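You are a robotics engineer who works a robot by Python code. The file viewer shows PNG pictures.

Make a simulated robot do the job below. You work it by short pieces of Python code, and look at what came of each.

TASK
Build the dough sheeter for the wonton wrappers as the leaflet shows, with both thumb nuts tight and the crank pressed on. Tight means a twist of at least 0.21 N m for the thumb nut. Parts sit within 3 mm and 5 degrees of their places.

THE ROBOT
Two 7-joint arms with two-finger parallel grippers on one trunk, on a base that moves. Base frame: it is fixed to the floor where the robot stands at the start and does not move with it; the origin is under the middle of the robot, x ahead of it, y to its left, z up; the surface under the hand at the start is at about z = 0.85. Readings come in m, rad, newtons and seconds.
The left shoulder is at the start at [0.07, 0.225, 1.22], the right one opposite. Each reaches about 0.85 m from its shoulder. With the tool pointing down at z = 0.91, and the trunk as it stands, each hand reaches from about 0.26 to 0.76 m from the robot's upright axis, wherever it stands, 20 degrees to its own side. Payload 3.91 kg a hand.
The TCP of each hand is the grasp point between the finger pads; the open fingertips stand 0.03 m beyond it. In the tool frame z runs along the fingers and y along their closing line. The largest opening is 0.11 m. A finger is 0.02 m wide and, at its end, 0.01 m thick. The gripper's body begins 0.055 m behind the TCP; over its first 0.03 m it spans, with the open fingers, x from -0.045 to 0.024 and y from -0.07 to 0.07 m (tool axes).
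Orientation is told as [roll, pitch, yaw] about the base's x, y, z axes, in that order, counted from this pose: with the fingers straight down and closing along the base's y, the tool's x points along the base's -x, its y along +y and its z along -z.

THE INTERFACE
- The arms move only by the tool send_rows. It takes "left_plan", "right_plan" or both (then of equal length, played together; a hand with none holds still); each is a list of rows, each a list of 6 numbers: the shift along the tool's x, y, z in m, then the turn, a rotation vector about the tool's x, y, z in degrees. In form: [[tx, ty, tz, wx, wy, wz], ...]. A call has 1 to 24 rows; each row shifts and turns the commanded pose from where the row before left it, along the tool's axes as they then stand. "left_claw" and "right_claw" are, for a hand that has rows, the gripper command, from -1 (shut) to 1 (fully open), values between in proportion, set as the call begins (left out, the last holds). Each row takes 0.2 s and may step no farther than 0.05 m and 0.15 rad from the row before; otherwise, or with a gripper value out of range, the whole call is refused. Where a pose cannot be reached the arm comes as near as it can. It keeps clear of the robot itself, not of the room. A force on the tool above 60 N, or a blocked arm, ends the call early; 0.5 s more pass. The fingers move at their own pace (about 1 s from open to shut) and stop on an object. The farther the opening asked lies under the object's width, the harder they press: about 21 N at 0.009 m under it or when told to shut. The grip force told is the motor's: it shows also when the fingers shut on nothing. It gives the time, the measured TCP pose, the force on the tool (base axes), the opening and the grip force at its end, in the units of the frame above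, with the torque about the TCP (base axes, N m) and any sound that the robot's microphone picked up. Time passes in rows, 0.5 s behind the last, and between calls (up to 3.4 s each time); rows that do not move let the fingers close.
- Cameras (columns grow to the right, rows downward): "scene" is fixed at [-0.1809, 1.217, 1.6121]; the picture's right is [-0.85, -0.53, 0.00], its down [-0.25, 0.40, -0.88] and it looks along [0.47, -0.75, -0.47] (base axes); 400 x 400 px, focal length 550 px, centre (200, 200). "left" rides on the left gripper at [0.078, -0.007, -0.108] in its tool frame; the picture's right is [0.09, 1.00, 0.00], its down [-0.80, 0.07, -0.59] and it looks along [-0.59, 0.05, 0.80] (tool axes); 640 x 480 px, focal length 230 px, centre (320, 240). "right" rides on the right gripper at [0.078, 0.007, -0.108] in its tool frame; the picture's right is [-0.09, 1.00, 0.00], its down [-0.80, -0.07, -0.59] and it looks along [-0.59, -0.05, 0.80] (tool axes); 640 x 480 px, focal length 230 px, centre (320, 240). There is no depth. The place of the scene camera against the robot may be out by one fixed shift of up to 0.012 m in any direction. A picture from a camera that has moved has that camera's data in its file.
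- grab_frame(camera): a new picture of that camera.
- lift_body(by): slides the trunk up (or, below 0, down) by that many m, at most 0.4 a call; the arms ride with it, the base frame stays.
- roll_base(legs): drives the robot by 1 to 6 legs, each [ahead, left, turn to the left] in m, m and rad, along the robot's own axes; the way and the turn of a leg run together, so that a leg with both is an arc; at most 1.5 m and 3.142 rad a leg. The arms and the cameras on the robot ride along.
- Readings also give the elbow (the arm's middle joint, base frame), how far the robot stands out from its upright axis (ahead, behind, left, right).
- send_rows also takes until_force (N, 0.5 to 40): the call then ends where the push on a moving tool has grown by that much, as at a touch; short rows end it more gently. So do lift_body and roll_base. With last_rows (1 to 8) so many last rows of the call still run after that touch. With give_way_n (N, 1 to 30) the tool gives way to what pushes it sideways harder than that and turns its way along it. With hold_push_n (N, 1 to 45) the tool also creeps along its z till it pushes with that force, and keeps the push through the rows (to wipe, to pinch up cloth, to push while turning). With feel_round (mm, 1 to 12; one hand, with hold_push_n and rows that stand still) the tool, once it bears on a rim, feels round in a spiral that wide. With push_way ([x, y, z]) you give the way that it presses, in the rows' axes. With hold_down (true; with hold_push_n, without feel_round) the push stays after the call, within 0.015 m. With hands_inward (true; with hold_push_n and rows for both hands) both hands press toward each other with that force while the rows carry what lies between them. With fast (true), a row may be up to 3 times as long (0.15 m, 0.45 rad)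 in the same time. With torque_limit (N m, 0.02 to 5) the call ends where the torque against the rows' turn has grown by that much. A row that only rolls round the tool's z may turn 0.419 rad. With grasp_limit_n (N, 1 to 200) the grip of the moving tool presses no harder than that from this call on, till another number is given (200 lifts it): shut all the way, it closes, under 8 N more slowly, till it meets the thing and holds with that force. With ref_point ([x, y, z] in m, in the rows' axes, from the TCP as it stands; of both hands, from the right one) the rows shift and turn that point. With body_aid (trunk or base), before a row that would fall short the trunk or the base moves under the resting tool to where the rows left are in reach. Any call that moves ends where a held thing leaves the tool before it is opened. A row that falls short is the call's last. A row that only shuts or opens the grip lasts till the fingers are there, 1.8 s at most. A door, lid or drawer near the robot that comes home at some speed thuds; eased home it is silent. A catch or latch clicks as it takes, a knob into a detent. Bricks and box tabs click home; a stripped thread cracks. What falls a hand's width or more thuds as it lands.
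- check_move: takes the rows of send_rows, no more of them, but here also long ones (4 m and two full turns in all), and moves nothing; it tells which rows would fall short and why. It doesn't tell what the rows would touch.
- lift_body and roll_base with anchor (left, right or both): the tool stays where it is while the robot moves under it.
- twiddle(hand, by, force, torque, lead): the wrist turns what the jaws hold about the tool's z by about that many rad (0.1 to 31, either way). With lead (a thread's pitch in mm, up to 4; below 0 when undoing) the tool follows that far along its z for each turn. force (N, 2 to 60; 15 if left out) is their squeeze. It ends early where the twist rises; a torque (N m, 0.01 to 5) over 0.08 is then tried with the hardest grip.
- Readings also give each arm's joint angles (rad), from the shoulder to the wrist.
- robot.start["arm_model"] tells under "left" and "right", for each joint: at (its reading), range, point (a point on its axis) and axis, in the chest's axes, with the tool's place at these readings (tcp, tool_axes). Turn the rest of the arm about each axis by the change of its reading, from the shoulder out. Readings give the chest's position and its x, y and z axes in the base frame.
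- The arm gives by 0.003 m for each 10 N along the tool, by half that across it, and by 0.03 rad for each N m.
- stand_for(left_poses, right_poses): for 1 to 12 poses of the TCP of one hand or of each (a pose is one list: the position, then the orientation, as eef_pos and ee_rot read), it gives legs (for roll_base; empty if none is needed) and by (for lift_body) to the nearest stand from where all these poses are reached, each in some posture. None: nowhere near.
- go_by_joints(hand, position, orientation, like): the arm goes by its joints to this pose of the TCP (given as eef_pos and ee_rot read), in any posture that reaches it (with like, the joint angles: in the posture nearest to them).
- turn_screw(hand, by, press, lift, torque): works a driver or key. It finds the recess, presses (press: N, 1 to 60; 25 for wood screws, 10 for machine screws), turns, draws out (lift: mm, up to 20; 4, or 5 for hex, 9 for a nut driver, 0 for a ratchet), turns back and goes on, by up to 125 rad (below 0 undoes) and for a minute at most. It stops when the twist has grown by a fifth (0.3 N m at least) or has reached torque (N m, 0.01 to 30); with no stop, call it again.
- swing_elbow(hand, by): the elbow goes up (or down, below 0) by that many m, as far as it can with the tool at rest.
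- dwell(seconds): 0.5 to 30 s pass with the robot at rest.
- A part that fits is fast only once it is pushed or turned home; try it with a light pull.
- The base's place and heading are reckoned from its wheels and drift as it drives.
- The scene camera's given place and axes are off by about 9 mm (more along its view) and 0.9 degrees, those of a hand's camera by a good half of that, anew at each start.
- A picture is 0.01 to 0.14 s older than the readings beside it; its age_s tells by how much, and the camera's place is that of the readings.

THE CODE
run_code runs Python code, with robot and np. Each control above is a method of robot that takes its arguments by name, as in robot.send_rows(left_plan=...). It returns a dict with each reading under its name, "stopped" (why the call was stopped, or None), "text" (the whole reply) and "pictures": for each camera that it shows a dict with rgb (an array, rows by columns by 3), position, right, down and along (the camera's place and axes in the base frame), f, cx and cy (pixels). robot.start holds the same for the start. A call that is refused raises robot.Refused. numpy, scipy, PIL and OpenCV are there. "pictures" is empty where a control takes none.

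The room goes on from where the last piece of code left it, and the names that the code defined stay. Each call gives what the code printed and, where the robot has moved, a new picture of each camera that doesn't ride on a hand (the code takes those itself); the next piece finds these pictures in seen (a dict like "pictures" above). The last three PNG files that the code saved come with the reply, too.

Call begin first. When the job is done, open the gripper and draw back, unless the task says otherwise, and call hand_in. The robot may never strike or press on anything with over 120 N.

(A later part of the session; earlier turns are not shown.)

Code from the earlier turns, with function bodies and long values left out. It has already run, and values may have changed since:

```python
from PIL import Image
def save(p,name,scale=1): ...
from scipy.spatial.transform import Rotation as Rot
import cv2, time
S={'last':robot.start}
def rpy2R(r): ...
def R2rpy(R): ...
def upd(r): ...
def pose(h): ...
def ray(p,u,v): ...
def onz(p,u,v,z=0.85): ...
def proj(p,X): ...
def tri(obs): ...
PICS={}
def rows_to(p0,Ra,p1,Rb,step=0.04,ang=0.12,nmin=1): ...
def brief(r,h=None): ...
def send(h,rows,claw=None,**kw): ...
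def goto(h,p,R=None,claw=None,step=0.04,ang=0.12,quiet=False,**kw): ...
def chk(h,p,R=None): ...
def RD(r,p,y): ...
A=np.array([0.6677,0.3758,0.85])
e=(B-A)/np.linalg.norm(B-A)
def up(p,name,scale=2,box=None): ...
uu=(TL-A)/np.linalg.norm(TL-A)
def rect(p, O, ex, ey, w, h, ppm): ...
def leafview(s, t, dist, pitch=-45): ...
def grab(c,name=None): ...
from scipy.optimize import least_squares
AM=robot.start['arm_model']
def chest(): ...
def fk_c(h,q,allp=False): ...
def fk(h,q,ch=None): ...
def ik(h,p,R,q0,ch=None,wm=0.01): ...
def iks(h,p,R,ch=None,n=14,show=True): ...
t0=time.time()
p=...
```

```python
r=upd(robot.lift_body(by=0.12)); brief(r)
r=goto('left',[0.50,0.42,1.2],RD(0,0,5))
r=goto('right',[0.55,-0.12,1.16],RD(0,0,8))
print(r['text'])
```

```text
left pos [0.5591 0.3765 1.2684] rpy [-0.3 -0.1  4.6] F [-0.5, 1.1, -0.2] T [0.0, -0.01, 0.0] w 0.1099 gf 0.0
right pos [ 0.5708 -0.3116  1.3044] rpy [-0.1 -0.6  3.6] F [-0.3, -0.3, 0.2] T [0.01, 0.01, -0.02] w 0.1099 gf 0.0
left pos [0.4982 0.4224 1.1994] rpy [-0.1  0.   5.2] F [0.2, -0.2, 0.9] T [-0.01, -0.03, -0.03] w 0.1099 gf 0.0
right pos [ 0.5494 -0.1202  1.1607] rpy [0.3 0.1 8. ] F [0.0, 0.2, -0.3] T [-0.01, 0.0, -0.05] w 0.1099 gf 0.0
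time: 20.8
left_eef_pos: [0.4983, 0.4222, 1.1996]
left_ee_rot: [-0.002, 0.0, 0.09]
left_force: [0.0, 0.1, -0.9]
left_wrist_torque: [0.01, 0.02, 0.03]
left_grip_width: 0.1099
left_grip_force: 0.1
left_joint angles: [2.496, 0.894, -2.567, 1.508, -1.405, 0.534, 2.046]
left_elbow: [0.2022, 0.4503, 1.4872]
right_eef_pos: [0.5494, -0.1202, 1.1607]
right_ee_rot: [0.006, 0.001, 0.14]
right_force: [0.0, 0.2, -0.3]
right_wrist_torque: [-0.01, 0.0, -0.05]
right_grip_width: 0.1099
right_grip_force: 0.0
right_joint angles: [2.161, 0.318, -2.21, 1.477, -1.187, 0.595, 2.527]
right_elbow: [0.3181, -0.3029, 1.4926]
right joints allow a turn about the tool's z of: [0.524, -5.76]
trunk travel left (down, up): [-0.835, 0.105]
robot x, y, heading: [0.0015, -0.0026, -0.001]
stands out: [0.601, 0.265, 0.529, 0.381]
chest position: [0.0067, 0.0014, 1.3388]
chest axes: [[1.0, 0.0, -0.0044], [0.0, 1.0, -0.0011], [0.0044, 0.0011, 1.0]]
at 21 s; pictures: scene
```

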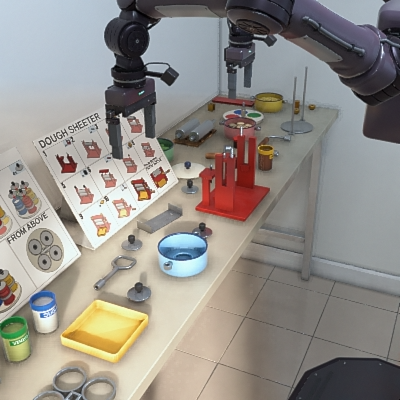

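```python
views=[((0.55,-0.12,1.15),(0,0,8)),((0.53,0.0,1.13),(0,5,8)),((0.50,0.02,1.14),(0,-18,8)),((0.60,0.02,1.14),(0,18,8)),
((0.54,-0.06,1.13),(18,0,30)),((0.56,-0.04,1.13),(0,0,60)),((0.56,-0.08,1.12),(0,0,98)),((0.58,0.0,1.14),(0,15,98)),((0.60,-0.05,1.14),(0,0,135)),
((0.55,-0.16,1.10),(0,-20,75)),((0.62,-0.16,1.08),(0,-10,40)),((0.55,-0.10,1.14),(-18,0,0))]
CR=[]
for i,(p,a) in enumerate(views):
    r=goto('right',p,RD(*a))
    upd(robot.dwell(seconds=0.5))
    CR.append(grab('right','cr%d'%i))
def sheet(ps,name,cols=3,rot=True,scale=1.0,crop=(0,300)):
    ims=[np.asarray(p['rgb'] if isinstance(p,dict) else p)[crop[0]:crop[1]] for p in ps]
    if rot: ims=[im[::-1,::-1] for im in ims]
    while len(ims)%cols: ims.append(np.zeros_like(ims[0]))
    big=np.vstack([np.hstack(ims[i:i+cols]) for i in range(0,len(ims),cols)]).astype(np.uint8)
    im=Image.fromarray(big); im=im.resize((int(im.width*scale),int(im.height*scale)),Image.LANCZOS); im.save(name)
sheet(CR,'a.png')
```

```text
right pos [ 0.551  -0.1211  1.1498] rpy [0.2 0.1 8. ] F [0.0, -0.8, 0.8] T [0.05, 0.0, 0.0] w 0.1099 gf 0.0
right pos [ 0.5298 -0.001   1.1315] rpy [0.3 5.  7.9] F [-0.4, -0.3, -0.4] T [-0.03, 0.03, -0.04] w 0.1099 gf 0.2
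right pos [0.4981 0.0205 1.1415] rpy [ -0.1 -18.    8. ] F [0.7, -0.9, -0.8] T [0.02, -0.01, -0.02] w 0.1099 gf 0.1
right pos [0.5758 0.0192 1.1406] rpy [0.  9.3 8.2] F [0.1, 0.7, 0.9] T [-0.02, -0.03, -0.01] w 0.1099 gf 0.1
  >> right hand out of reach, approached as far as the arm can: row 5 (row 5: the arm can't take that pose from this posture; short by 0.008 m and 0.052 rad)
right pos [ 0.5406 -0.0617  1.1294] rpy [18.2  0.2 29.7] F [-0.2, 0.5, 0.4] T [0.02, 0.01, 0.01] w 0.1099 gf 0.1
right pos [ 0.5599 -0.0385  1.1307] rpy [-0.2  0.1 60. ] F [0.0, -0.2, 0.1] T [-0.01, 0.02, 0.02] w 0.1099 gf 0.0
right pos [ 0.5609 -0.0809  1.1185] rpy [ 0.1 -0.4 98.4] F [0.2, -1.0, -0.6] T [0.0, 0.02, -0.03] w 0.1099 gf 0.0
right pos [0.5782 0.0008 1.1409] rpy [-0.3 15.2 97.8] F [-1.3, -1.3, 0.1] T [0.01, -0.01, -0.01] w 0.1099 gf 0.1
right pos [ 0.6024 -0.048   1.1385] rpy [ -0.2  -0.3 134.9] F [0.3, -0.6, -0.5] T [-0.02, -0.01, 0.02] w 0.1099 gf 0.1
right pos [ 0.5491 -0.1595  1.1009] rpy [  0.  -19.9  74.8] F [0.9, -0.8, -0.1] T [-0.04, -0.01, 0.01] w 0.1099 gf 0.1
right pos [ 0.6202 -0.1609  1.0796] rpy [-0.1 -9.9 39.9] F [-0.8, 0.2, -0.4] T [0.0, -0.02, 0.03] w 0.1099 gf 0.1
right pos [ 0.5508 -0.1006  1.1399] rpy [-18.    0.1   0.1] F [0.7, -0.4, 0.4] T [-0.02, 0.0, 0.01] w 0.1099 gf 0.0
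at 49 s; pictures: scene, a.png
```

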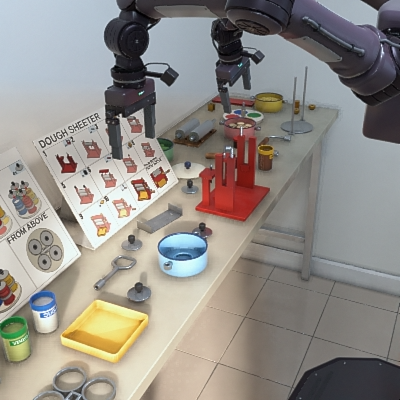

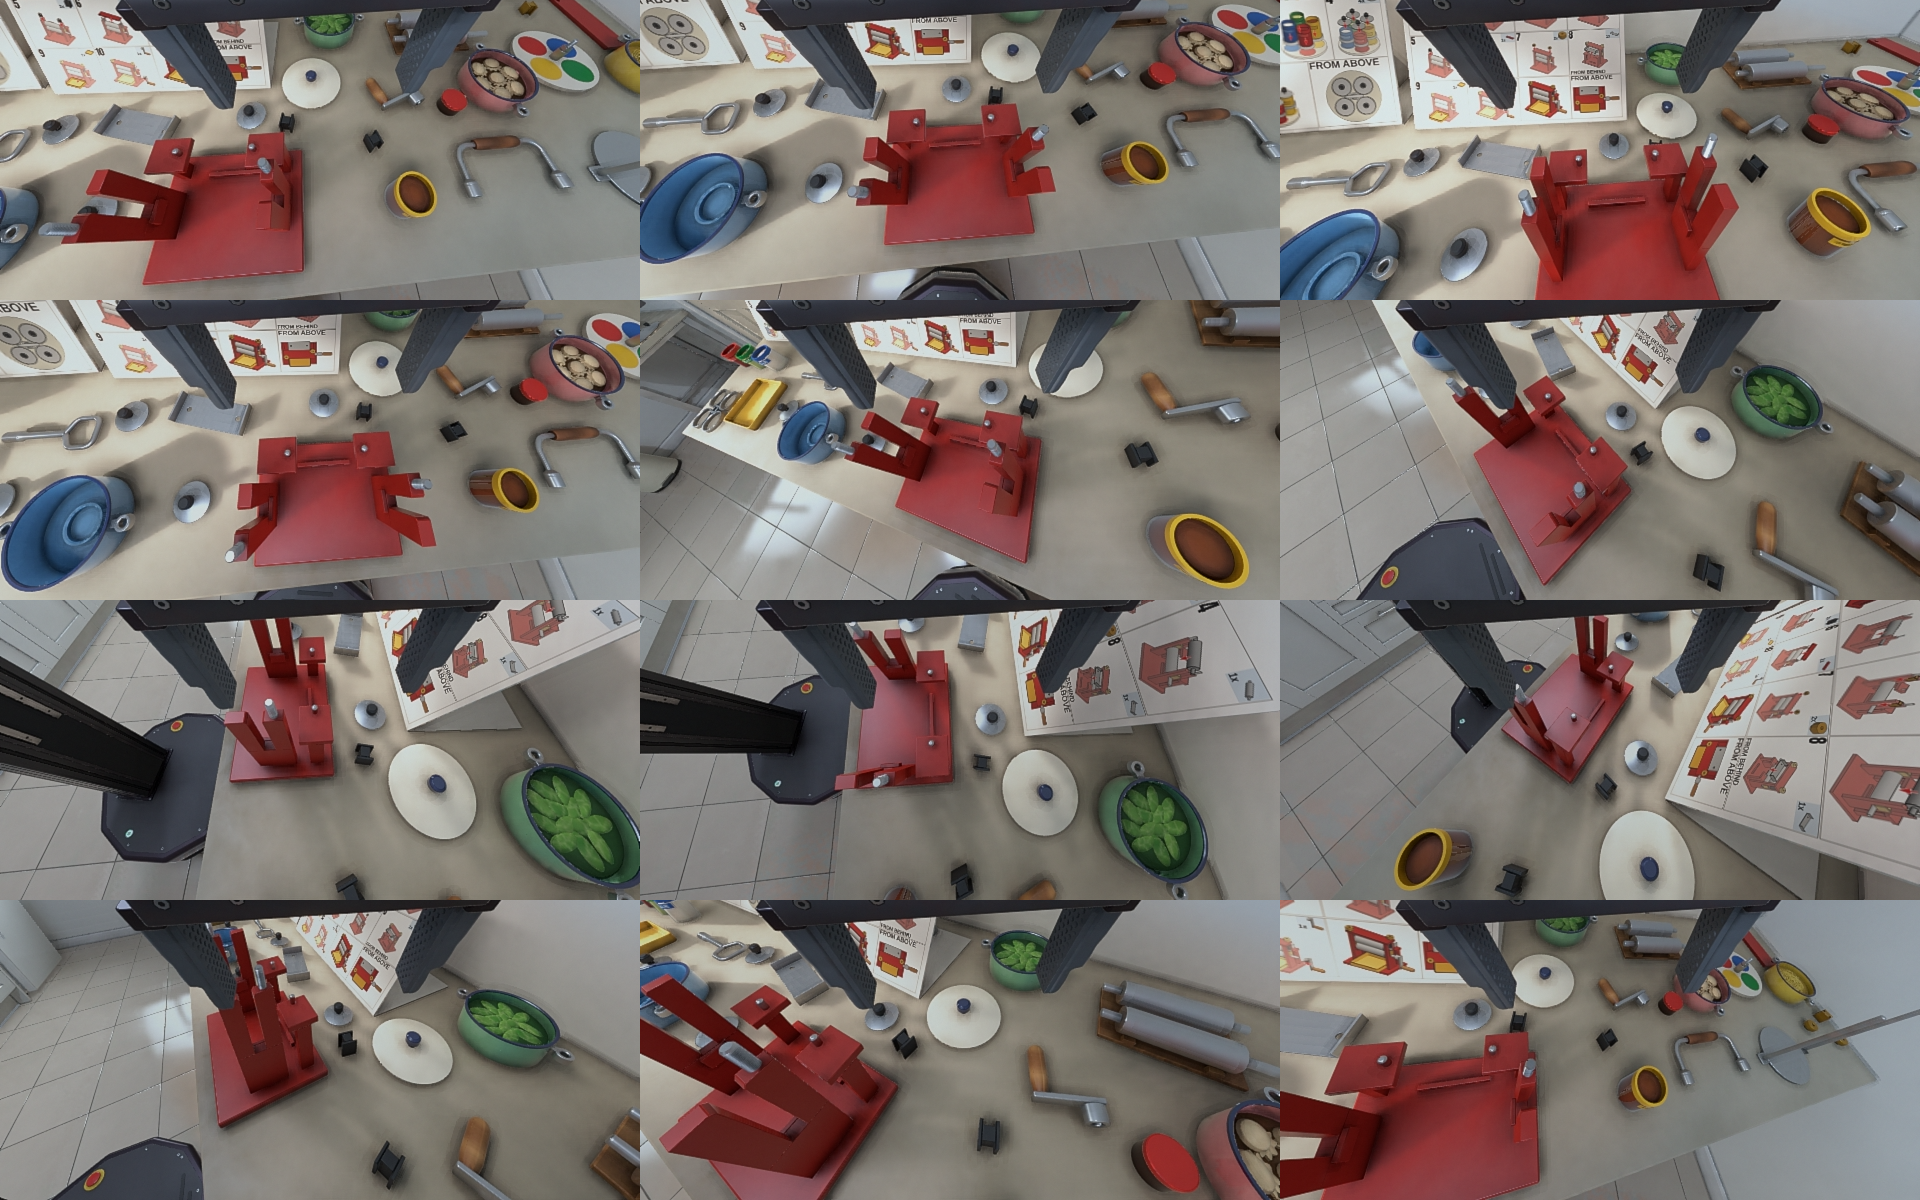

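```python
for p in CR[:5]: print(p['tR'].T@(p['pos0']-p['tp']), (p['tR'].T@p['ax0']).T.ravel())
def gmask(h):
    m=np.zeros((480,640),np.uint8)
    m[:275]=255
    if h=='right':
        for poly in [[(245,203),(215,203),(135,300),(225,300)],[(400,185),(425,185),(530,290),(428,290)]]: cv2.fillPoly(m,[np.array(poly)],0)
    else:
        for poly in [[(238,187),(210,187),(120,280),(215,280)],[(392,200),(420,200),(500,295),(415,295)]]: cv2.fillPoly(m,[np.array(poly)],0)
    m[262:]=0
    return cv2.erode(m,np.ones((9,9),np.uint8))
sift=cv2.SIFT_create(nfeatures=4000,contrastThreshold=0.015)
def feats(p,z=0.87,ppm=1100,box=None):
    c=np.array(p['position']); box=box or (c[0]-0.35,c[0]+0.55,c[1]-0.55,c[1]+0.55)
    O=np.array([box[1],box[3],z]);ex=np.array([0,-1.,0]);ey=np.array([-1.,0,0])
    W,H=int((box[3]-box[2])*ppm),int((box[1]-box[0])*ppm)
    xs,ys=np.meshgrid(np.arange(W)/ppm,np.arange(H)/ppm)
    X=(O+xs[...,None]*ex+ys[...,None]*ey).reshape(-1,3)
    dep=((X-c)@np.array(p['along'])).reshape(H,W)
    uv=proj(p,X).reshape(H,W,2).astype(np.float32); uv[dep<0.02]=-100
    g=cv2.cvtColor(np.asarray(p['rgb']).astype(np.uint8),cv2.COLOR_RGB2GRAY)
    im=cv2.remap(g,uv[...,0]-0.5,uv[...,1]-0.5,cv2.INTER_CUBIC)
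    m=cv2.remap(gmask(p['hand']),uv[...,0]-0.5,uv[...,1]-0.5,cv2.INTER_NEAREST); m=cv2.erode(m,np.ones((9,9),np.uint8))
    k,d=sift.detectAndCompute(im,m)
    pt=np.array([q.pt for q in k])-0.25
    return proj(p,O+pt[:,:1]/ppm*ex+pt[:,1:]/ppm*ey),d
def dirs(uv,f=230.2): 
    d=np.c_[(uv[:,0]-320)/f,(uv[:,1]-240)/f,np.ones(len(uv))];return d/np.linalg.norm(d,axis=1)[:,None]
def epi(c1,R1,c2,R2,d1,d2):
    a=d1@R1.T;b=d2@R2.T;t=c2-c1
    n=np.cross(a,b);nn_=np.linalg.norm(n,axis=1)
    s=np.einsum('ij,ij->i',np.cross(t,b),n)/nn_**2; u=np.einsum('ij,ij->i',np.cross(t,a),n)/nn_**2
    gap=n@t/nn_
    return gap/np.sqrt(s**2+u**2)*230,s,u,c1+a*s[:,None]
def matches(ps,tol=5):
    F=[feats(p) for p in ps];M=[];bf=cv2.BFMatcher()
    for i in range(len(ps)):
        for j in range(i+1,len(ps)):
            mm=[a for a,b in bf.knnMatch(F[i][1],F[j][1],k=2) if a.distance<0.72*b.distance]
            if len(mm)<4: continue
            u1=F[i][0][[a.queryIdx for a in mm]];u2=F[j][0][[a.trainIdx for a in mm]]
            e_,s,u,X=epi(ps[i]['pos0'],ps[i]['ax0'],ps[j]['pos0'],ps[j]['ax0'],dirs(u1),dirs(u2))
            ok=(np.abs(e_)<tol)&(s>0.1)&(u>0.1)&(X[:,2]>0.82)&(X[:,2]<1.15)
            if ok.sum()>=4: M.append((i,j,u1[ok],u2[ok]))
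    return M
MR=matches(CR); print(len(MR),sum(len(m[2]) for m in MR),[(m[0],m[1],len(m[2])) for m in MR])
def calib(ps,M,sp=0.0004,sr=0.0015):
    n=len(ps)
    def cams(x):
        dR=Rot.from_rotvec(x[3:6]).as_matrix();out=[]
        for k,p in enumerate(ps):
            y=x[6+6*k:12+6*k]
            Rn=Rot.from_rotvec(y[3:]).as_matrix()
            out.append((p['tp']+y[:3]+Rn@(p['pos0']+p['tR']@x[:3]-p['tp']),Rn@p['ax0']@dR))
        return out
    D=[(i,j,dirs(a),dirs(b)) for i,j,a,b in M]
    def f(x):
        C=cams(x);r=np.concatenate([epi(*C[i],*C[j],a,b)[0] for i,j,a,b in D])/0.35
        r=np.sign(r)*np.sqrt(2*np.log1p(r**2/2))*0.5
        y=x[6:].reshape(n,6)
        return np.r_[r,(y[:,:3]/sp).ravel(),(y[:,3:]/sr).ravel(),x[:3]/0.005,x[3:6]/0.01]
    s=least_squares(f,np.zeros(6+6*n),x_scale=0.001)
    cov=np.linalg.inv(s.jac.T@s.jac);C=cams(s.x)
    r=np.concatenate([epi(*C[i],*C[j],a,b)[0] for i,j,a,b in D])
    print('dt mm',s.x[:3]*1e3,'dr deg',np.degrees(s.x[3:6]),'sd',np.sqrt(np.diag(cov))[:3]*1e3,np.degrees(np.sqrt(np.diag(cov))[3:6]),'med',np.median(np.abs(r)))
    y=s.x[6:].reshape(n,6);print('view corr rms mm',y[:,:3].std(0)*1e3,'deg',np.degrees(y[:,3:].std(0)))
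    return s.x,C
xR,CCR=calib(CR,MR)
```

```text
[ 0.0782  0.0052 -0.1092] [-0.0868  0.9962 -0.0012 -0.801  -0.0705 -0.5944 -0.5923 -0.0507  0.8042]
[ 0.0786  0.0077 -0.109 ] [-0.0859  0.9963  0.0006 -0.8009 -0.0688 -0.5948 -0.5927 -0.0516  0.8038]
[ 0.0763  0.0057 -0.1096] [-0.0887  0.9961  0.0001 -0.8014 -0.0712 -0.5937 -0.5914 -0.0529  0.8046]
[ 0.0778  0.0072 -0.1096] [-0.0876  0.9961 -0.0007 -0.8016 -0.0708 -0.5938 -0.5915 -0.0514  0.8046]
[ 0.0767  0.0071 -0.1105] [-0.0872  0.9962 -0.0016 -0.8005 -0.071  -0.5951 -0.593  -0.0508  0.8036]
66 2989 [(0, 1, 117), (0, 2, 82), (0, 3, 74), (0, 4, 81), (0, 5, 47), (0, 6, 19), (0, 7, 12), (0, 8, 26), (0, 9, 16), (0, 10, 24), (0, 11, 115), (1, 2, 142), (1, 3, 244), (1, 4, 48), (1, 5, 40), (1, 6, 8), (1, 7, 25), (1, 8, 14), (1, 9, 11), (1, 10, 15), (1, 11, 97), (2, 3, 130), (2, 4, 30), (2, 5, 33), (2, 6, 10), (2, 7, 9), (2, 8, 13), (2, 9, 18), (2, 10, 14), (2, 11, 61), (3, 4, 34), (3, 5, 35), (3, 6, 4), (3, 7, 38), (3, 8, 18), (3, 9, 7), (3, 10, 13), (3, 11, 70), (4, 5, 75), (4, 6, 15), (4, 7, 15), (4, 8, 12), (4, 9, 20), (4, 10, 20), (4, 11, 40), (5, 6, 108), (5, 7, 99), (5, 8, 24), (5, 9, 91), (5, 10, 66), (5, 11, 44), (6, 7, 96), (6, 8, 40), (6, 9, 44), (6, 10, 53), (6, 11, 7), (7, 8, 71), (7, 9, 31), (7, 10, 23), (7, 11, 21), (8, 9, 10), (8, 10, 21), (8, 11, 16), (9, 10, 115), (9, 11, 9), (10, 11, 9)]
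dt mm [ 1.4796 -0.1961  0.8716] dr deg [-0.6462 -0.2516  0.4158] sd [0.5832 0.5044 0.9901] [0.0817 0.086  0.0926] med 0.1664987046954877
view corr rms mm [0.2709 0.3168 0.2988] deg [0.043  0.0553 0.038 ]
at 49 s; pictures: none, as the robot has not moved
```

```python
import copy
offs=np.array([p['tR'].T@(p['pos0']-p['tp']) for p in CR]); print(offs*1e3); print(np.array([p['pos0']-p['tp']-p['tR']@[0.078,0.007,-0.108] for p in CR])*1e3)
x1,_=calib(CR,MR,sp=0.001,sr=0.003)
CR2=[dict(p) for p in CR]; axm=np.mean([p['tR'].T@p['ax0'] for p in CR],0)
for p in CR2: p['pos0']=p['tp']+p['tR']@offs.mean(0); p['ax0']=p['tR']@axm
x2,_=calib(CR2,MR,sp=0.001,sr=0.003)
for k in range(3):
    r=upd(robot.dwell(seconds=0.5)); p=grab('right'); print(r['right_eef_pos'],r['right_ee_rot'],p['pos0'],p['along'])
```

```text
[[  78.1719    5.17   -109.2216]
 [  78.573     7.6695 -108.9723]
 [  76.273     5.6748 -109.6161]
 [  77.8346    7.245  -109.5954]
 [  76.6984    7.1265 -110.4522]
 [  77.8353    6.6923 -108.9651]
 [  76.198     6.6918 -109.4294]
 [  75.966     4.1709 -108.5751]
 [  78.478     7.4669 -109.3455]
 [  77.6365    6.9928 -108.6695]
 [  78.6677    6.1902 -109.3806]
 [  78.2813    6.7667 -108.4545]]
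[[ 0.0808 -1.8314  1.2289]
 [-0.5717  0.5907  1.0229]
 [ 1.3223 -1.1463  2.0707]
 [ 0.3805  0.3059  1.5473]
 [ 1.4559  0.0897  2.3656]
 [ 0.3473 -0.0081  0.9657]
 [ 0.0453  1.818   1.4417]
 [ 2.5118  2.4822  0.0366]
 [ 0.0077 -0.6758  1.3417]
 [ 0.0368  0.1091  0.7532]
 [-0.1678 -1.1947  1.2459]
 [-0.2806 -0.0819  0.5048]]
dt mm [ 1.423  -0.3645  1.1853] dr deg [-0.637  -0.1836  0.3191] sd [0.9308 0.7685 1.8073] [0.1185 0.1452 0.1606] med 0.1613983504615371
view corr rms mm [0.4241 0.5124 0.4552] deg [0.0435 0.0547 0.0435]
dt mm [ 1.6044 -0.4416  3.4167] dr deg [-0.7211 -0.1256  0.1746] sd [0.9289 0.7751 1.8016] [0.1184 0.1458 0.1603] med 0.1612405701825909
view corr rms mm [0.4904 0.3028 0.4322] deg [0.048  0.0356 0.056 ]
[0.5502, -0.1005, 1.1395] [-0.314, 0.001, 0.003] [ 0.4732 -0.0599  1.2414] [ 0.593  -0.2974 -0.7482]
[0.5502, -0.1005, 1.1394] [-0.314, 0.001, 0.003] [ 0.4732 -0.0599  1.2414] [ 0.5931 -0.2973 -0.7482]
[0.5502, -0.1004, 1.1394] [-0.314, 0.001, 0.003] [ 0.4732 -0.0599  1.2414] [ 0.5931 -0.2973 -0.7482]
at 51 s; pictures: scene
```

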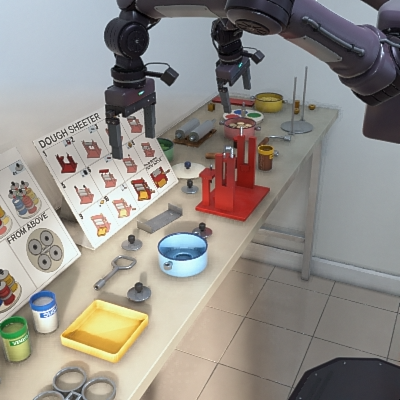

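```python
goto('right',[0.50,-0.36,1.18],RD(0,0,5))
views=[((0.53,0.25,1.15),(0,0,5)),((0.53,0.06,1.13),(0,5,8)),((0.50,0.04,1.14),(0,-18,8)),((0.58,0.10,1.14),(0,8,8)),
((0.54,0.12,1.13),(-18,0,-20)),((0.54,0.10,1.13),(0,0,-50)),((0.53,0.12,1.12),(0,0,-82)),((0.55,0.04,1.14),(0,15,-82)),((0.58,0.10,1.14),(0,0,-125)),
((0.53,0.20,1.10),(0,-20,-60)),((0.58,0.24,1.08),(0,-10,-25)),((0.55,0.15,1.14),(18,0,10))]
CL=[]
for i,(p,a) in enumerate(views):
    r=goto('left',p,RD(*a))
    upd(robot.dwell(seconds=0.5))
    CL.append(grab('left','cl%d'%i))
sheet(CL,'a.png')
ML=matches(CL); print(len(ML),sum(len(m[2]) for m in ML))
xL,CCL=calib(CL,ML,sp=0.0006,sr=0.0015)
print(np.array([p['pos0']-p['tp']-p['tR']@[0.078,-0.007,-0.108] for p in CL])*1e3)
```

```text
right pos [ 0.4976 -0.3621  1.1792] rpy [0.2 0.  4.9] F [0.7, 0.4, -0.2] T [0.04, -0.02, 0.04] w 0.1099 gf 0.1
left pos [0.5325 0.2511 1.1482] rpy [0.2 0.1 5.3] F [0.0, -0.4, 0.4] T [-0.04, -0.01, -0.01] w 0.1099 gf 0.1
left pos [0.5295 0.0606 1.1312] rpy [0.2 5.  7.7] F [0.4, 0.8, -0.2] T [-0.02, 0.03, 0.03] w 0.1099 gf 0.1
left pos [0.508  0.0488 1.1384] rpy [ -0.1 -12.1   7.6] F [0.0, 0.0, 0.0] T [-0.02, 0.03, 0.0] w 0.1099 gf 0.1
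  >> left hand out of reach, approached as far as the arm can: row 4 (row 4: joint 5, 7 at its end (1 is at the shoulder); short by 0.01 m and 0.105 rad)
left pos [0.5798 0.0979 1.1403] rpy [0.1 7.9 7.8] F [0.3, 0.1, 0.0] T [0.02, -0.01, -0.05] w 0.1099 gf 0.0
left pos [0.5401 0.1208 1.1304] rpy [-18.    0.1 -19.8] F [0.4, -1.0, -0.5] T [0.03, 0.0, 0.01] w 0.1099 gf 0.1
left pos [0.5373 0.1002 1.1304] rpy [  0.2   0.2 -50.1] F [-0.9, -0.3, 0.1] T [-0.01, -0.01, -0.04] w 0.1099 gf 0.1
left pos [0.5292 0.1211 1.1212] rpy [  0.1   0.1 -82. ] F [0.0, 0.1, 0.2] T [0.03, 0.01, -0.02] w 0.1099 gf 0.1
left pos [0.551  0.0379 1.1399] rpy [ -0.2  14.9 -82.3] F [-0.3, 0.2, 0.5] T [0.02, -0.01, 0.04] w 0.1099 gf 0.1
left pos [0.5805 0.1007 1.1394] rpy [   0.2    0.1 -124.8] F [0.7, 0.0, 0.5] T [-0.03, 0.03, 0.02] w 0.1099 gf 0.1
left pos [0.5305 0.2007 1.1002] rpy [  0.  -20.2 -59.9] F [0.4, -0.4, -0.2] T [0.01, -0.03, 0.03] w 0.1099 gf 0.1
left pos [0.5805 0.2398 1.0802] rpy [ -0.5  -9.9 -25.2] F [1.0, 0.0, -0.8] T [-0.02, -0.03, 0.03] w 0.1099 gf 0.1
left pos [0.5505 0.1476 1.1391] rpy [18.3 -0.2 10.5] F [-0.2, 0.1, -1.1] T [0.0, -0.01, -0.01] w 0.1099 gf 0.0
65 3965
dt mm [-0.7002 -0.5832 -5.6809] dr deg [0.4329 0.3692 0.1378] sd [0.5802 0.4778 1.2283] [0.074  0.0943 0.1129] med 0.16227595643706733
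view corr rms mm [0.415  0.4064 0.5306] deg [0.0511 0.0469 0.0392]
[[-1.5348  1.9333  1.4509]
 [ 0.402   0.4375 -1.1158]
 [ 0.4193 -0.262   0.7179]
 [-0.9509  0.4101 -1.989 ]
 [-1.0246 -1.0703  0.1406]
 [-0.9232  1.4563  0.1304]
 [ 0.8514  0.1095 -2.1637]
 [-1.7866  0.7206 -0.9422]
 [ 0.1623 -0.892   0.4256]
 [-0.1928  0.1516  0.5212]
 [ 0.5783 -0.649   0.3827]
 [ 0.3141  1.1953 -3.3155]]
at 81 s; pictures: scene, a.png
```

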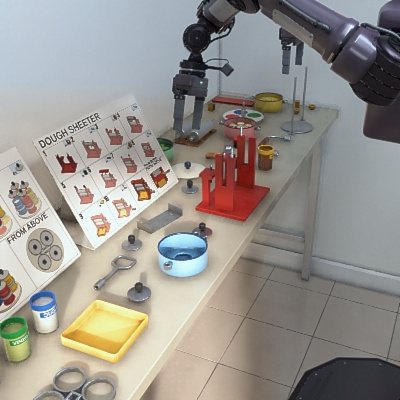

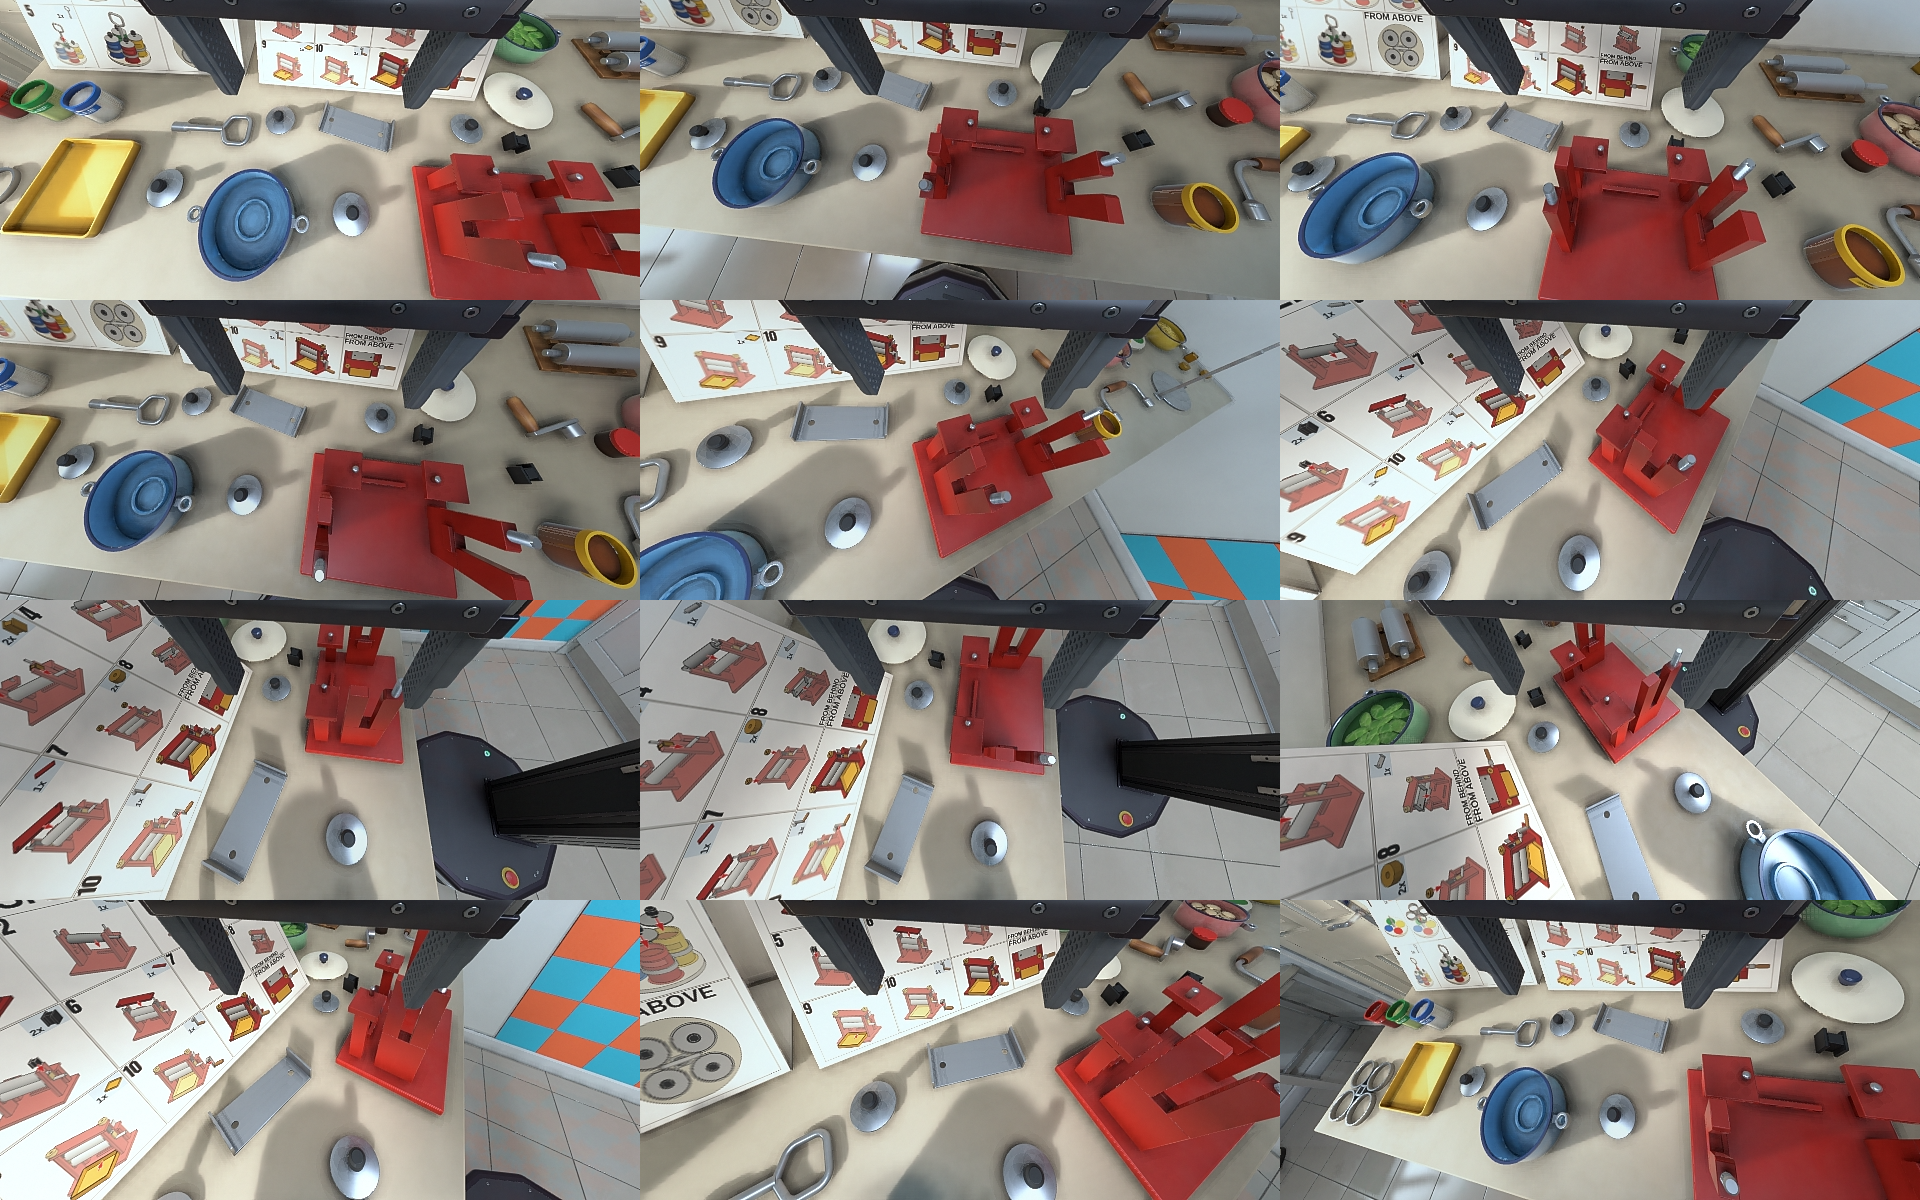

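```python
ALLV=CR+CL; MA=matches(ALLV); print(len(MA),sum(len(m[2]) for m in MA))
def calib2(ps,M,sp=0.0006,sr=0.0012):
    n=len(ps)
    M=[(i,j,a[:40] if len(a)<=40 else a[np.linspace(0,len(a)-1,40).astype(int)],b[:40] if len(a)<=40 else b[np.linspace(0,len(a)-1,40).astype(int)]) for i,j,a,b in M]
    I=np.concatenate([[i]*len(a) for i,j,a,b in M]);J=np.concatenate([[j]*len(a) for i,j,a,b in M])
    D1=dirs(np.vstack([m[2] for m in M]));D2=dirs(np.vstack([m[3] for m in M]))
    def cams(x):
        out=[]
        for k,p in enumerate(ps):
            z=x[:6] if p['hand']=='right' else x[6:12]
            y=x[12+6*k:18+6*k];Rn=Rot.from_rotvec(y[3:]).as_matrix()
            nom=np.array([0.078,0.007 if p['hand']=='right' else -0.007,-0.108])
            c=0.5*(p['pos0']+p['tp']+p['tR']@nom)
            out.append((p['tp']+y[:3]+Rn@(c+p['tR']@z[:3]-p['tp']),Rn@p['ax0']@Rot.from_rotvec(z[3:]).as_matrix()))
        return out
    def res(x):
        C=cams(x);c=np.array([a for a,b in C]);R=np.array([b for a,b in C])
        a=np.einsum('nij,nj->ni',R[I],D1);b=np.einsum('nij,nj->ni',R[J],D2);t=c[J]-c[I]
        nv=np.cross(a,b);q=np.linalg.norm(nv,axis=1)
        s=(np.cross(t,b)*nv).sum(1)/q**2;u=(np.cross(t,a)*nv).sum(1)/q**2
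        return (nv*t).sum(1)/q/np.sqrt(s*s+u*u)*230
    def f(x):
        r=res(x)/0.3;r=np.sign(r)*np.sqrt(2*np.log1p(r**2/2))*0.5
        y=x[12:].reshape(n,6)
        return np.r_[r,(y[:,:3]/sp).ravel(),(y[:,3:]/sr).ravel(),x[:3]/0.005,x[3:6]/0.01,x[6:9]/0.005,x[9:12]/0.01]
    s=least_squares(f,np.zeros(12+6*n),x_scale=0.001,max_nfev=25)
    sd=np.sqrt(np.diag(np.linalg.inv(s.jac.T@s.jac)))
    for o in (0,6): print('dt',s.x[o:o+3]*1e3,'dr',np.degrees(s.x[o+3:o+6]),'sd',sd[o:o+3]*1e3)
    y=s.x[12:].reshape(n,6);print('med',np.median(np.abs(res(s.x))),y[:,:3].std(0)*1e3,np.degrees(y[:,3:].std(0)))
    return s.x,cams(s.x)
xA,CA=calib2(ALLV,MA)
goto('left',[0.45,0.36,1.18],RD(0,0,5))
FG={'left':[],'right':[]}
Z=[[0,0,0,0,0,0]]
for c in [0.3,-0.4,-1,1]:
    r=upd(robot.send_rows(left_plan=Z*5,right_plan=Z*5,left_claw=c,right_claw=c))
    for h in FG: 
        p=grab(h);p['w']=r[h+'_grip_width'];FG[h].append(p)
    print(c,r['left_grip_width'],r['right_grip_width'])
def zoom(p,box,sc=4,grid=10,rot=False,pts=None,lines=None,gamma=1.0):
    from PIL import ImageDraw
    a=np.asarray(p['rgb']).astype(np.float32)
    if gamma!=1: a=255*(a/255)**gamma
    im=Image.fromarray(a.astype(np.uint8)).crop(box); im=im.resize((im.width*sc,im.height*sc),Image.BICUBIC); d=ImageDraw.Draw(im)
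    if lines is not None:
        for l in lines:
            q=(np.asarray(l)-box[:2])*sc; d.line([tuple(x) for x in q],fill=(0,255,0),width=1)
    if pts is not None:
        for u,v in pts:
            x,y=(u-box[0])*sc,(v-box[1])*sc; d.line([(x-4,y),(x+4,y)],fill=(0,255,255)); d.line([(x,y-4),(x,y+4)],fill=(0,255,255))
    if grid:
        for u in range(-(-box[0]//grid)*grid,box[2],grid):
            x=(u-box[0])*sc; d.line([(x,0),(x,6)],fill=(255,255,0))
            if u%(2*grid)==0: d.text((x+1,6),str(u),fill=(255,255,0))
        for v in range(-(-box[1]//grid)*grid,box[3],grid):
            y=(v-box[1])*sc; d.line([(0,y),(6,y)],fill=(255,255,0))
            if v%(2*grid)==0: d.text((8,y-5),str(v),fill=(255,255,0))
    return im
def tile(ims,name,cols=1):
    w=max(i.width for i in ims);h=max(i.height for i in ims);rows=-(-len(ims)//cols)
    big=Image.new('RGB',(w*cols,h*rows))
    for k,i in enumerate(ims): big.paste(i,((k%cols)*w,(k//cols)*h))
    big.save(name)
for h in FG: tile([zoom(p,(190,170,450,240),5,gamma=0.6) for p in FG[h]],h+'.png')
```

```text
233 9369
dt [ 1.2661 -0.6995  0.4736] dr [-0.6691 -0.1228  0.2344] sd [0.4902 0.4199 0.825 ]
dt [-1.0069 -0.4934 -4.1906] dr [0.4388 0.3144 0.1988] sd [0.4663 0.3803 0.8191]
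med 0.1892222100632117 [0.3588 0.2938 0.3228] [0.0323 0.028  0.0315]
left pos [0.4515 0.3629 1.1784] rpy [-0.3 -0.1  4.8] F [-0.1, -0.2, 0.3] T [0.03, 0.05, 0.03] w 0.1099 gf 0.1
0.3 0.0722 0.0721
-0.4 0.0332 0.0331
-1 0.0 0.0
1 0.1097 0.1098
at 91 s; pictures: scene, left.png, right.png
```

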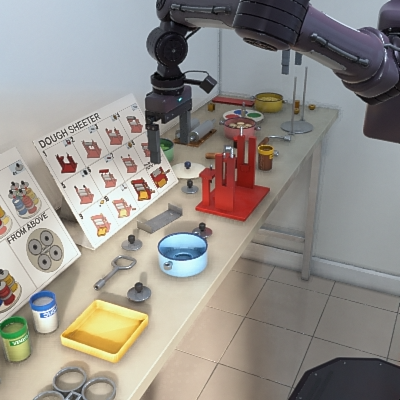

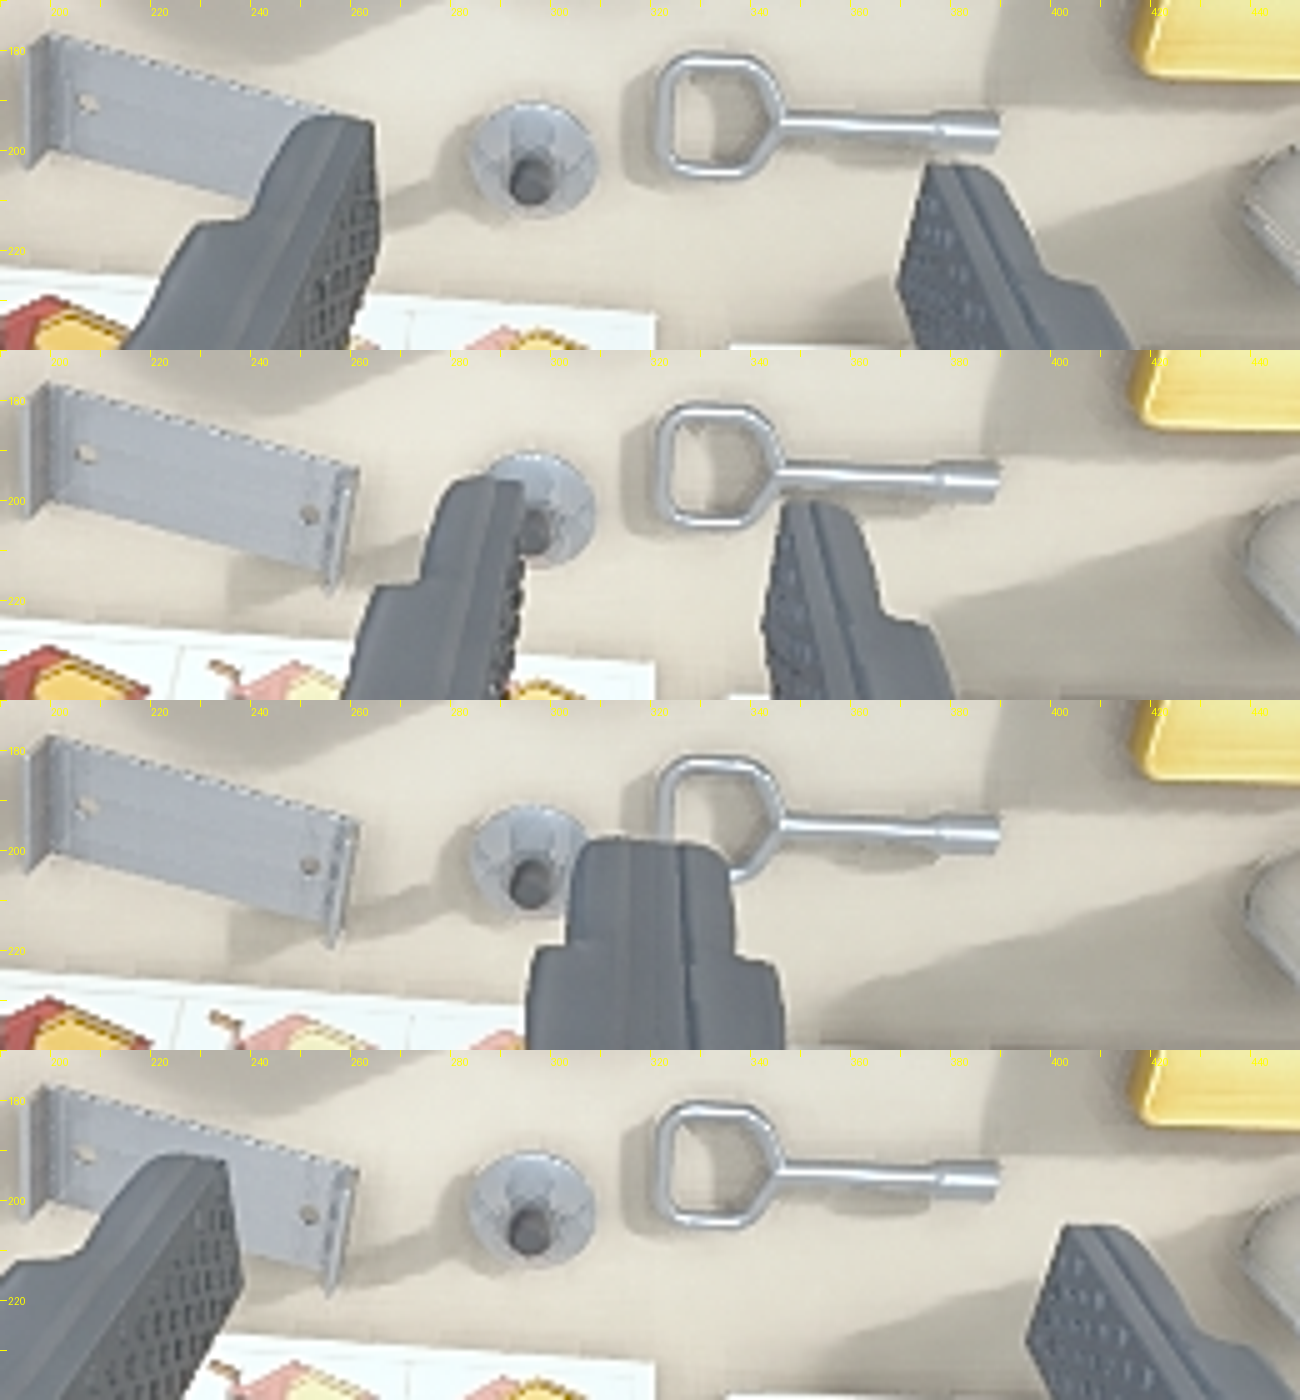

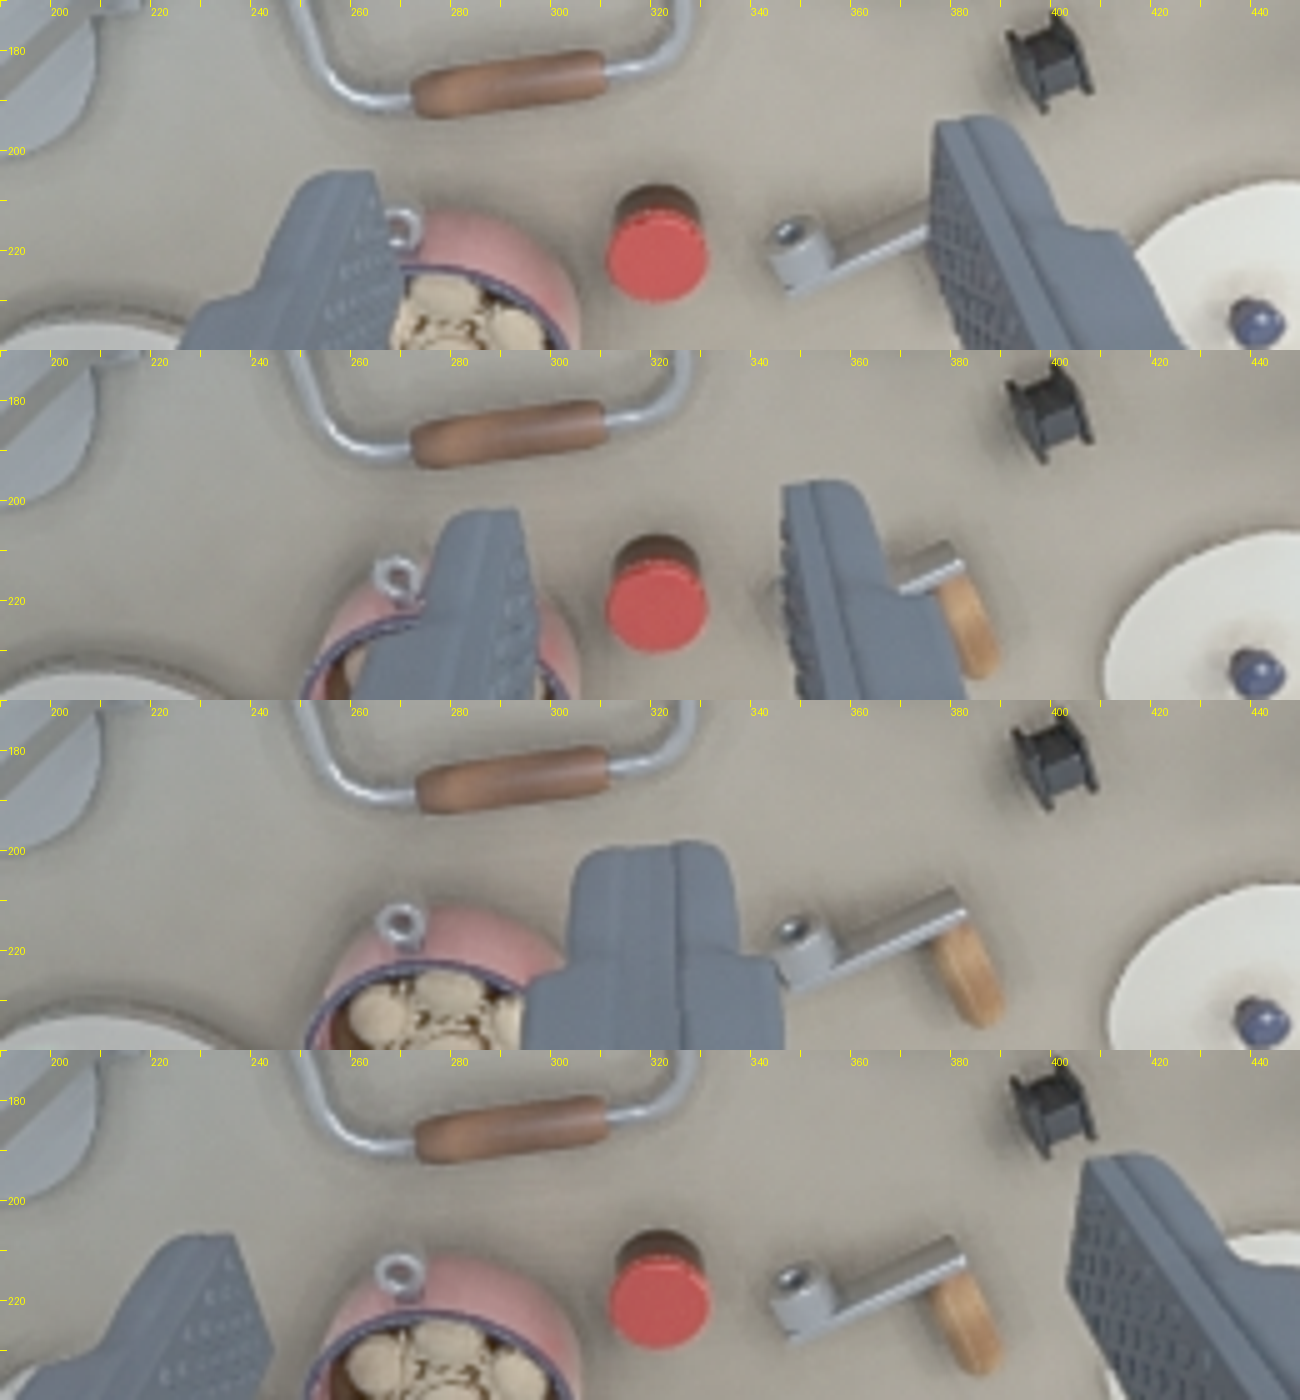

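```python
AX0={'right':np.mean([p['tR'].T@p['ax0'] for p in CR],0),'left':np.mean([p['tR'].T@p['ax0'] for p in CL],0)}
for h in AX0: AX0[h]=Rot.from_matrix(AX0[h]).as_matrix()
NOM={'right':np.array([0.078,0.007,-0.108]),'left':np.array([0.078,-0.007,-0.108])}
HE={'right':xA[:6].copy(),'left':xA[6:12].copy()}
def toolcam(h,z=None):
    z=HE[h] if z is None else z
    ax=AX0[h]@Rot.from_rotvec(z[3:]).as_matrix()
    return dict(position=NOM[h]+z[:3],right=ax[:,0],down=ax[:,1],along=ax[:,2],f=230.2,cx=320,cy=240)
obs={'left':[((1,-.0722),(264.6,194.2)),((1,.0722),(375.4,202.6)),((-1,.0722),(369.2,226.6)),((1,-.1097),(235.2,192)),((-1,-.1097),(238.6,216.4)),((1,.1097),(402.8,205.2)),((-1,.1097),(395,227.6)),((1,-.0332),(294.2,196.2)),((1,.0332),(346.6,200.6)),((-1,.0332),(342.2,224.8))],
'right':[((1,-.0721),(264.8,204.4)),((1,.0721),(377,194.4)),((1,-.1098),(237,207)),((-1,-.1098),(244.8,230)),((1,.1098),(407,192)),((-1,.1098),(403.4,216)),((1,-.0331),(293.4,202)),((1,.0331),(346.4,197.2))]}
for h in obs:
    X=np.array([[0.01*a,w/2,0.03] for (a,w),_ in obs[h]]);U=np.array([u for _,u in obs[h]])
    print(h);print((proj(toolcam(h),X)-U).T)
    s=least_squares(lambda x:(proj(toolcam(h,np.r_[x[:3],HE[h][3:]]),X*[x[3],1,1]+np.outer(np.sign(X[:,1]),[0,x[4],0]))-U).ravel(),np.r_[HE[h][:3],1,0],x_scale=[1e-3]*3+[.1,1e-3])
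    print(s.x[:3]*1e3,s.x[3:],np.std(s.fun),HE[h][:3]*1e3)
```

```text
left
[[ 2.0386 -1.6925 -1.6524  2.6742  2.6755 -2.2079 -2.3883  1.9258 -1.2473 -1.0614]
 [-2.0805 -2.0286 -1.2673 -2.1511 -0.2268 -2.5064 -0.4492 -1.7528 -2.2669 -1.383 ]]
[-1.6246 -0.3088 -1.0246] [0.9339 0.0007] 0.245053480668486 [-1.0069 -0.4934 -4.1906]
right
[[ 1.3661 -1.8151  1.5853  2.2182 -2.354  -2.4416  1.6921 -1.2657]
 [-1.8015 -1.0489 -2.062  -0.6114 -1.1479  1.2763 -1.8551 -1.2999]]
[ 0.5286 -0.7623  2.4586] [0.9154 0.0008] 0.3491389664675196 [ 1.2661 -0.6995  0.4736]
at 91 s; pictures: none, as the robot has not moved
```

```python
for p,(c,R) in zip(ALLV,CA):
    p['position']=c;p['right'],p['down'],p['along']=R.T
HE['left'][:3]=[-0.0013,-0.0004,-0.0037];HE['right'][:3]=[0.0009,-0.0007,0.0005]
def grab(c,name=None):
    p=dict(robot.grab_frame(camera=c)['pictures'][c])
    if c!='scene':
        p['tp'],p['tR']=pose(c); p['hand']=c
        p['pos0']=np.array(p['position']);p['ax0']=np.stack([p['right'],p['down'],p['along']],1)
        z=HE[c]
        p['position']=0.5*(p['pos0']+p['tp']+p['tR']@NOM[c])+p['tR']@z[:3]
        p['right'],p['down'],p['along']=(p['ax0']@Rot.from_rotvec(z[3:]).as_matrix()).T
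        p['w']=S['last'][c+'_grip_width']
    if name: PICS[name]=p
    return p
zoom(CR[0],(320,0,620,200),5,gamma=0.7).save('a.png')
zoom(CL[1],(130,30,380,210),6,gamma=0.7).save('b.png')
zoom(CR[10],(370,0,640,280),5,gamma=0.7).save('c.png')
```

```text
at 91 s; pictures: a.png, b.png, c.png
```

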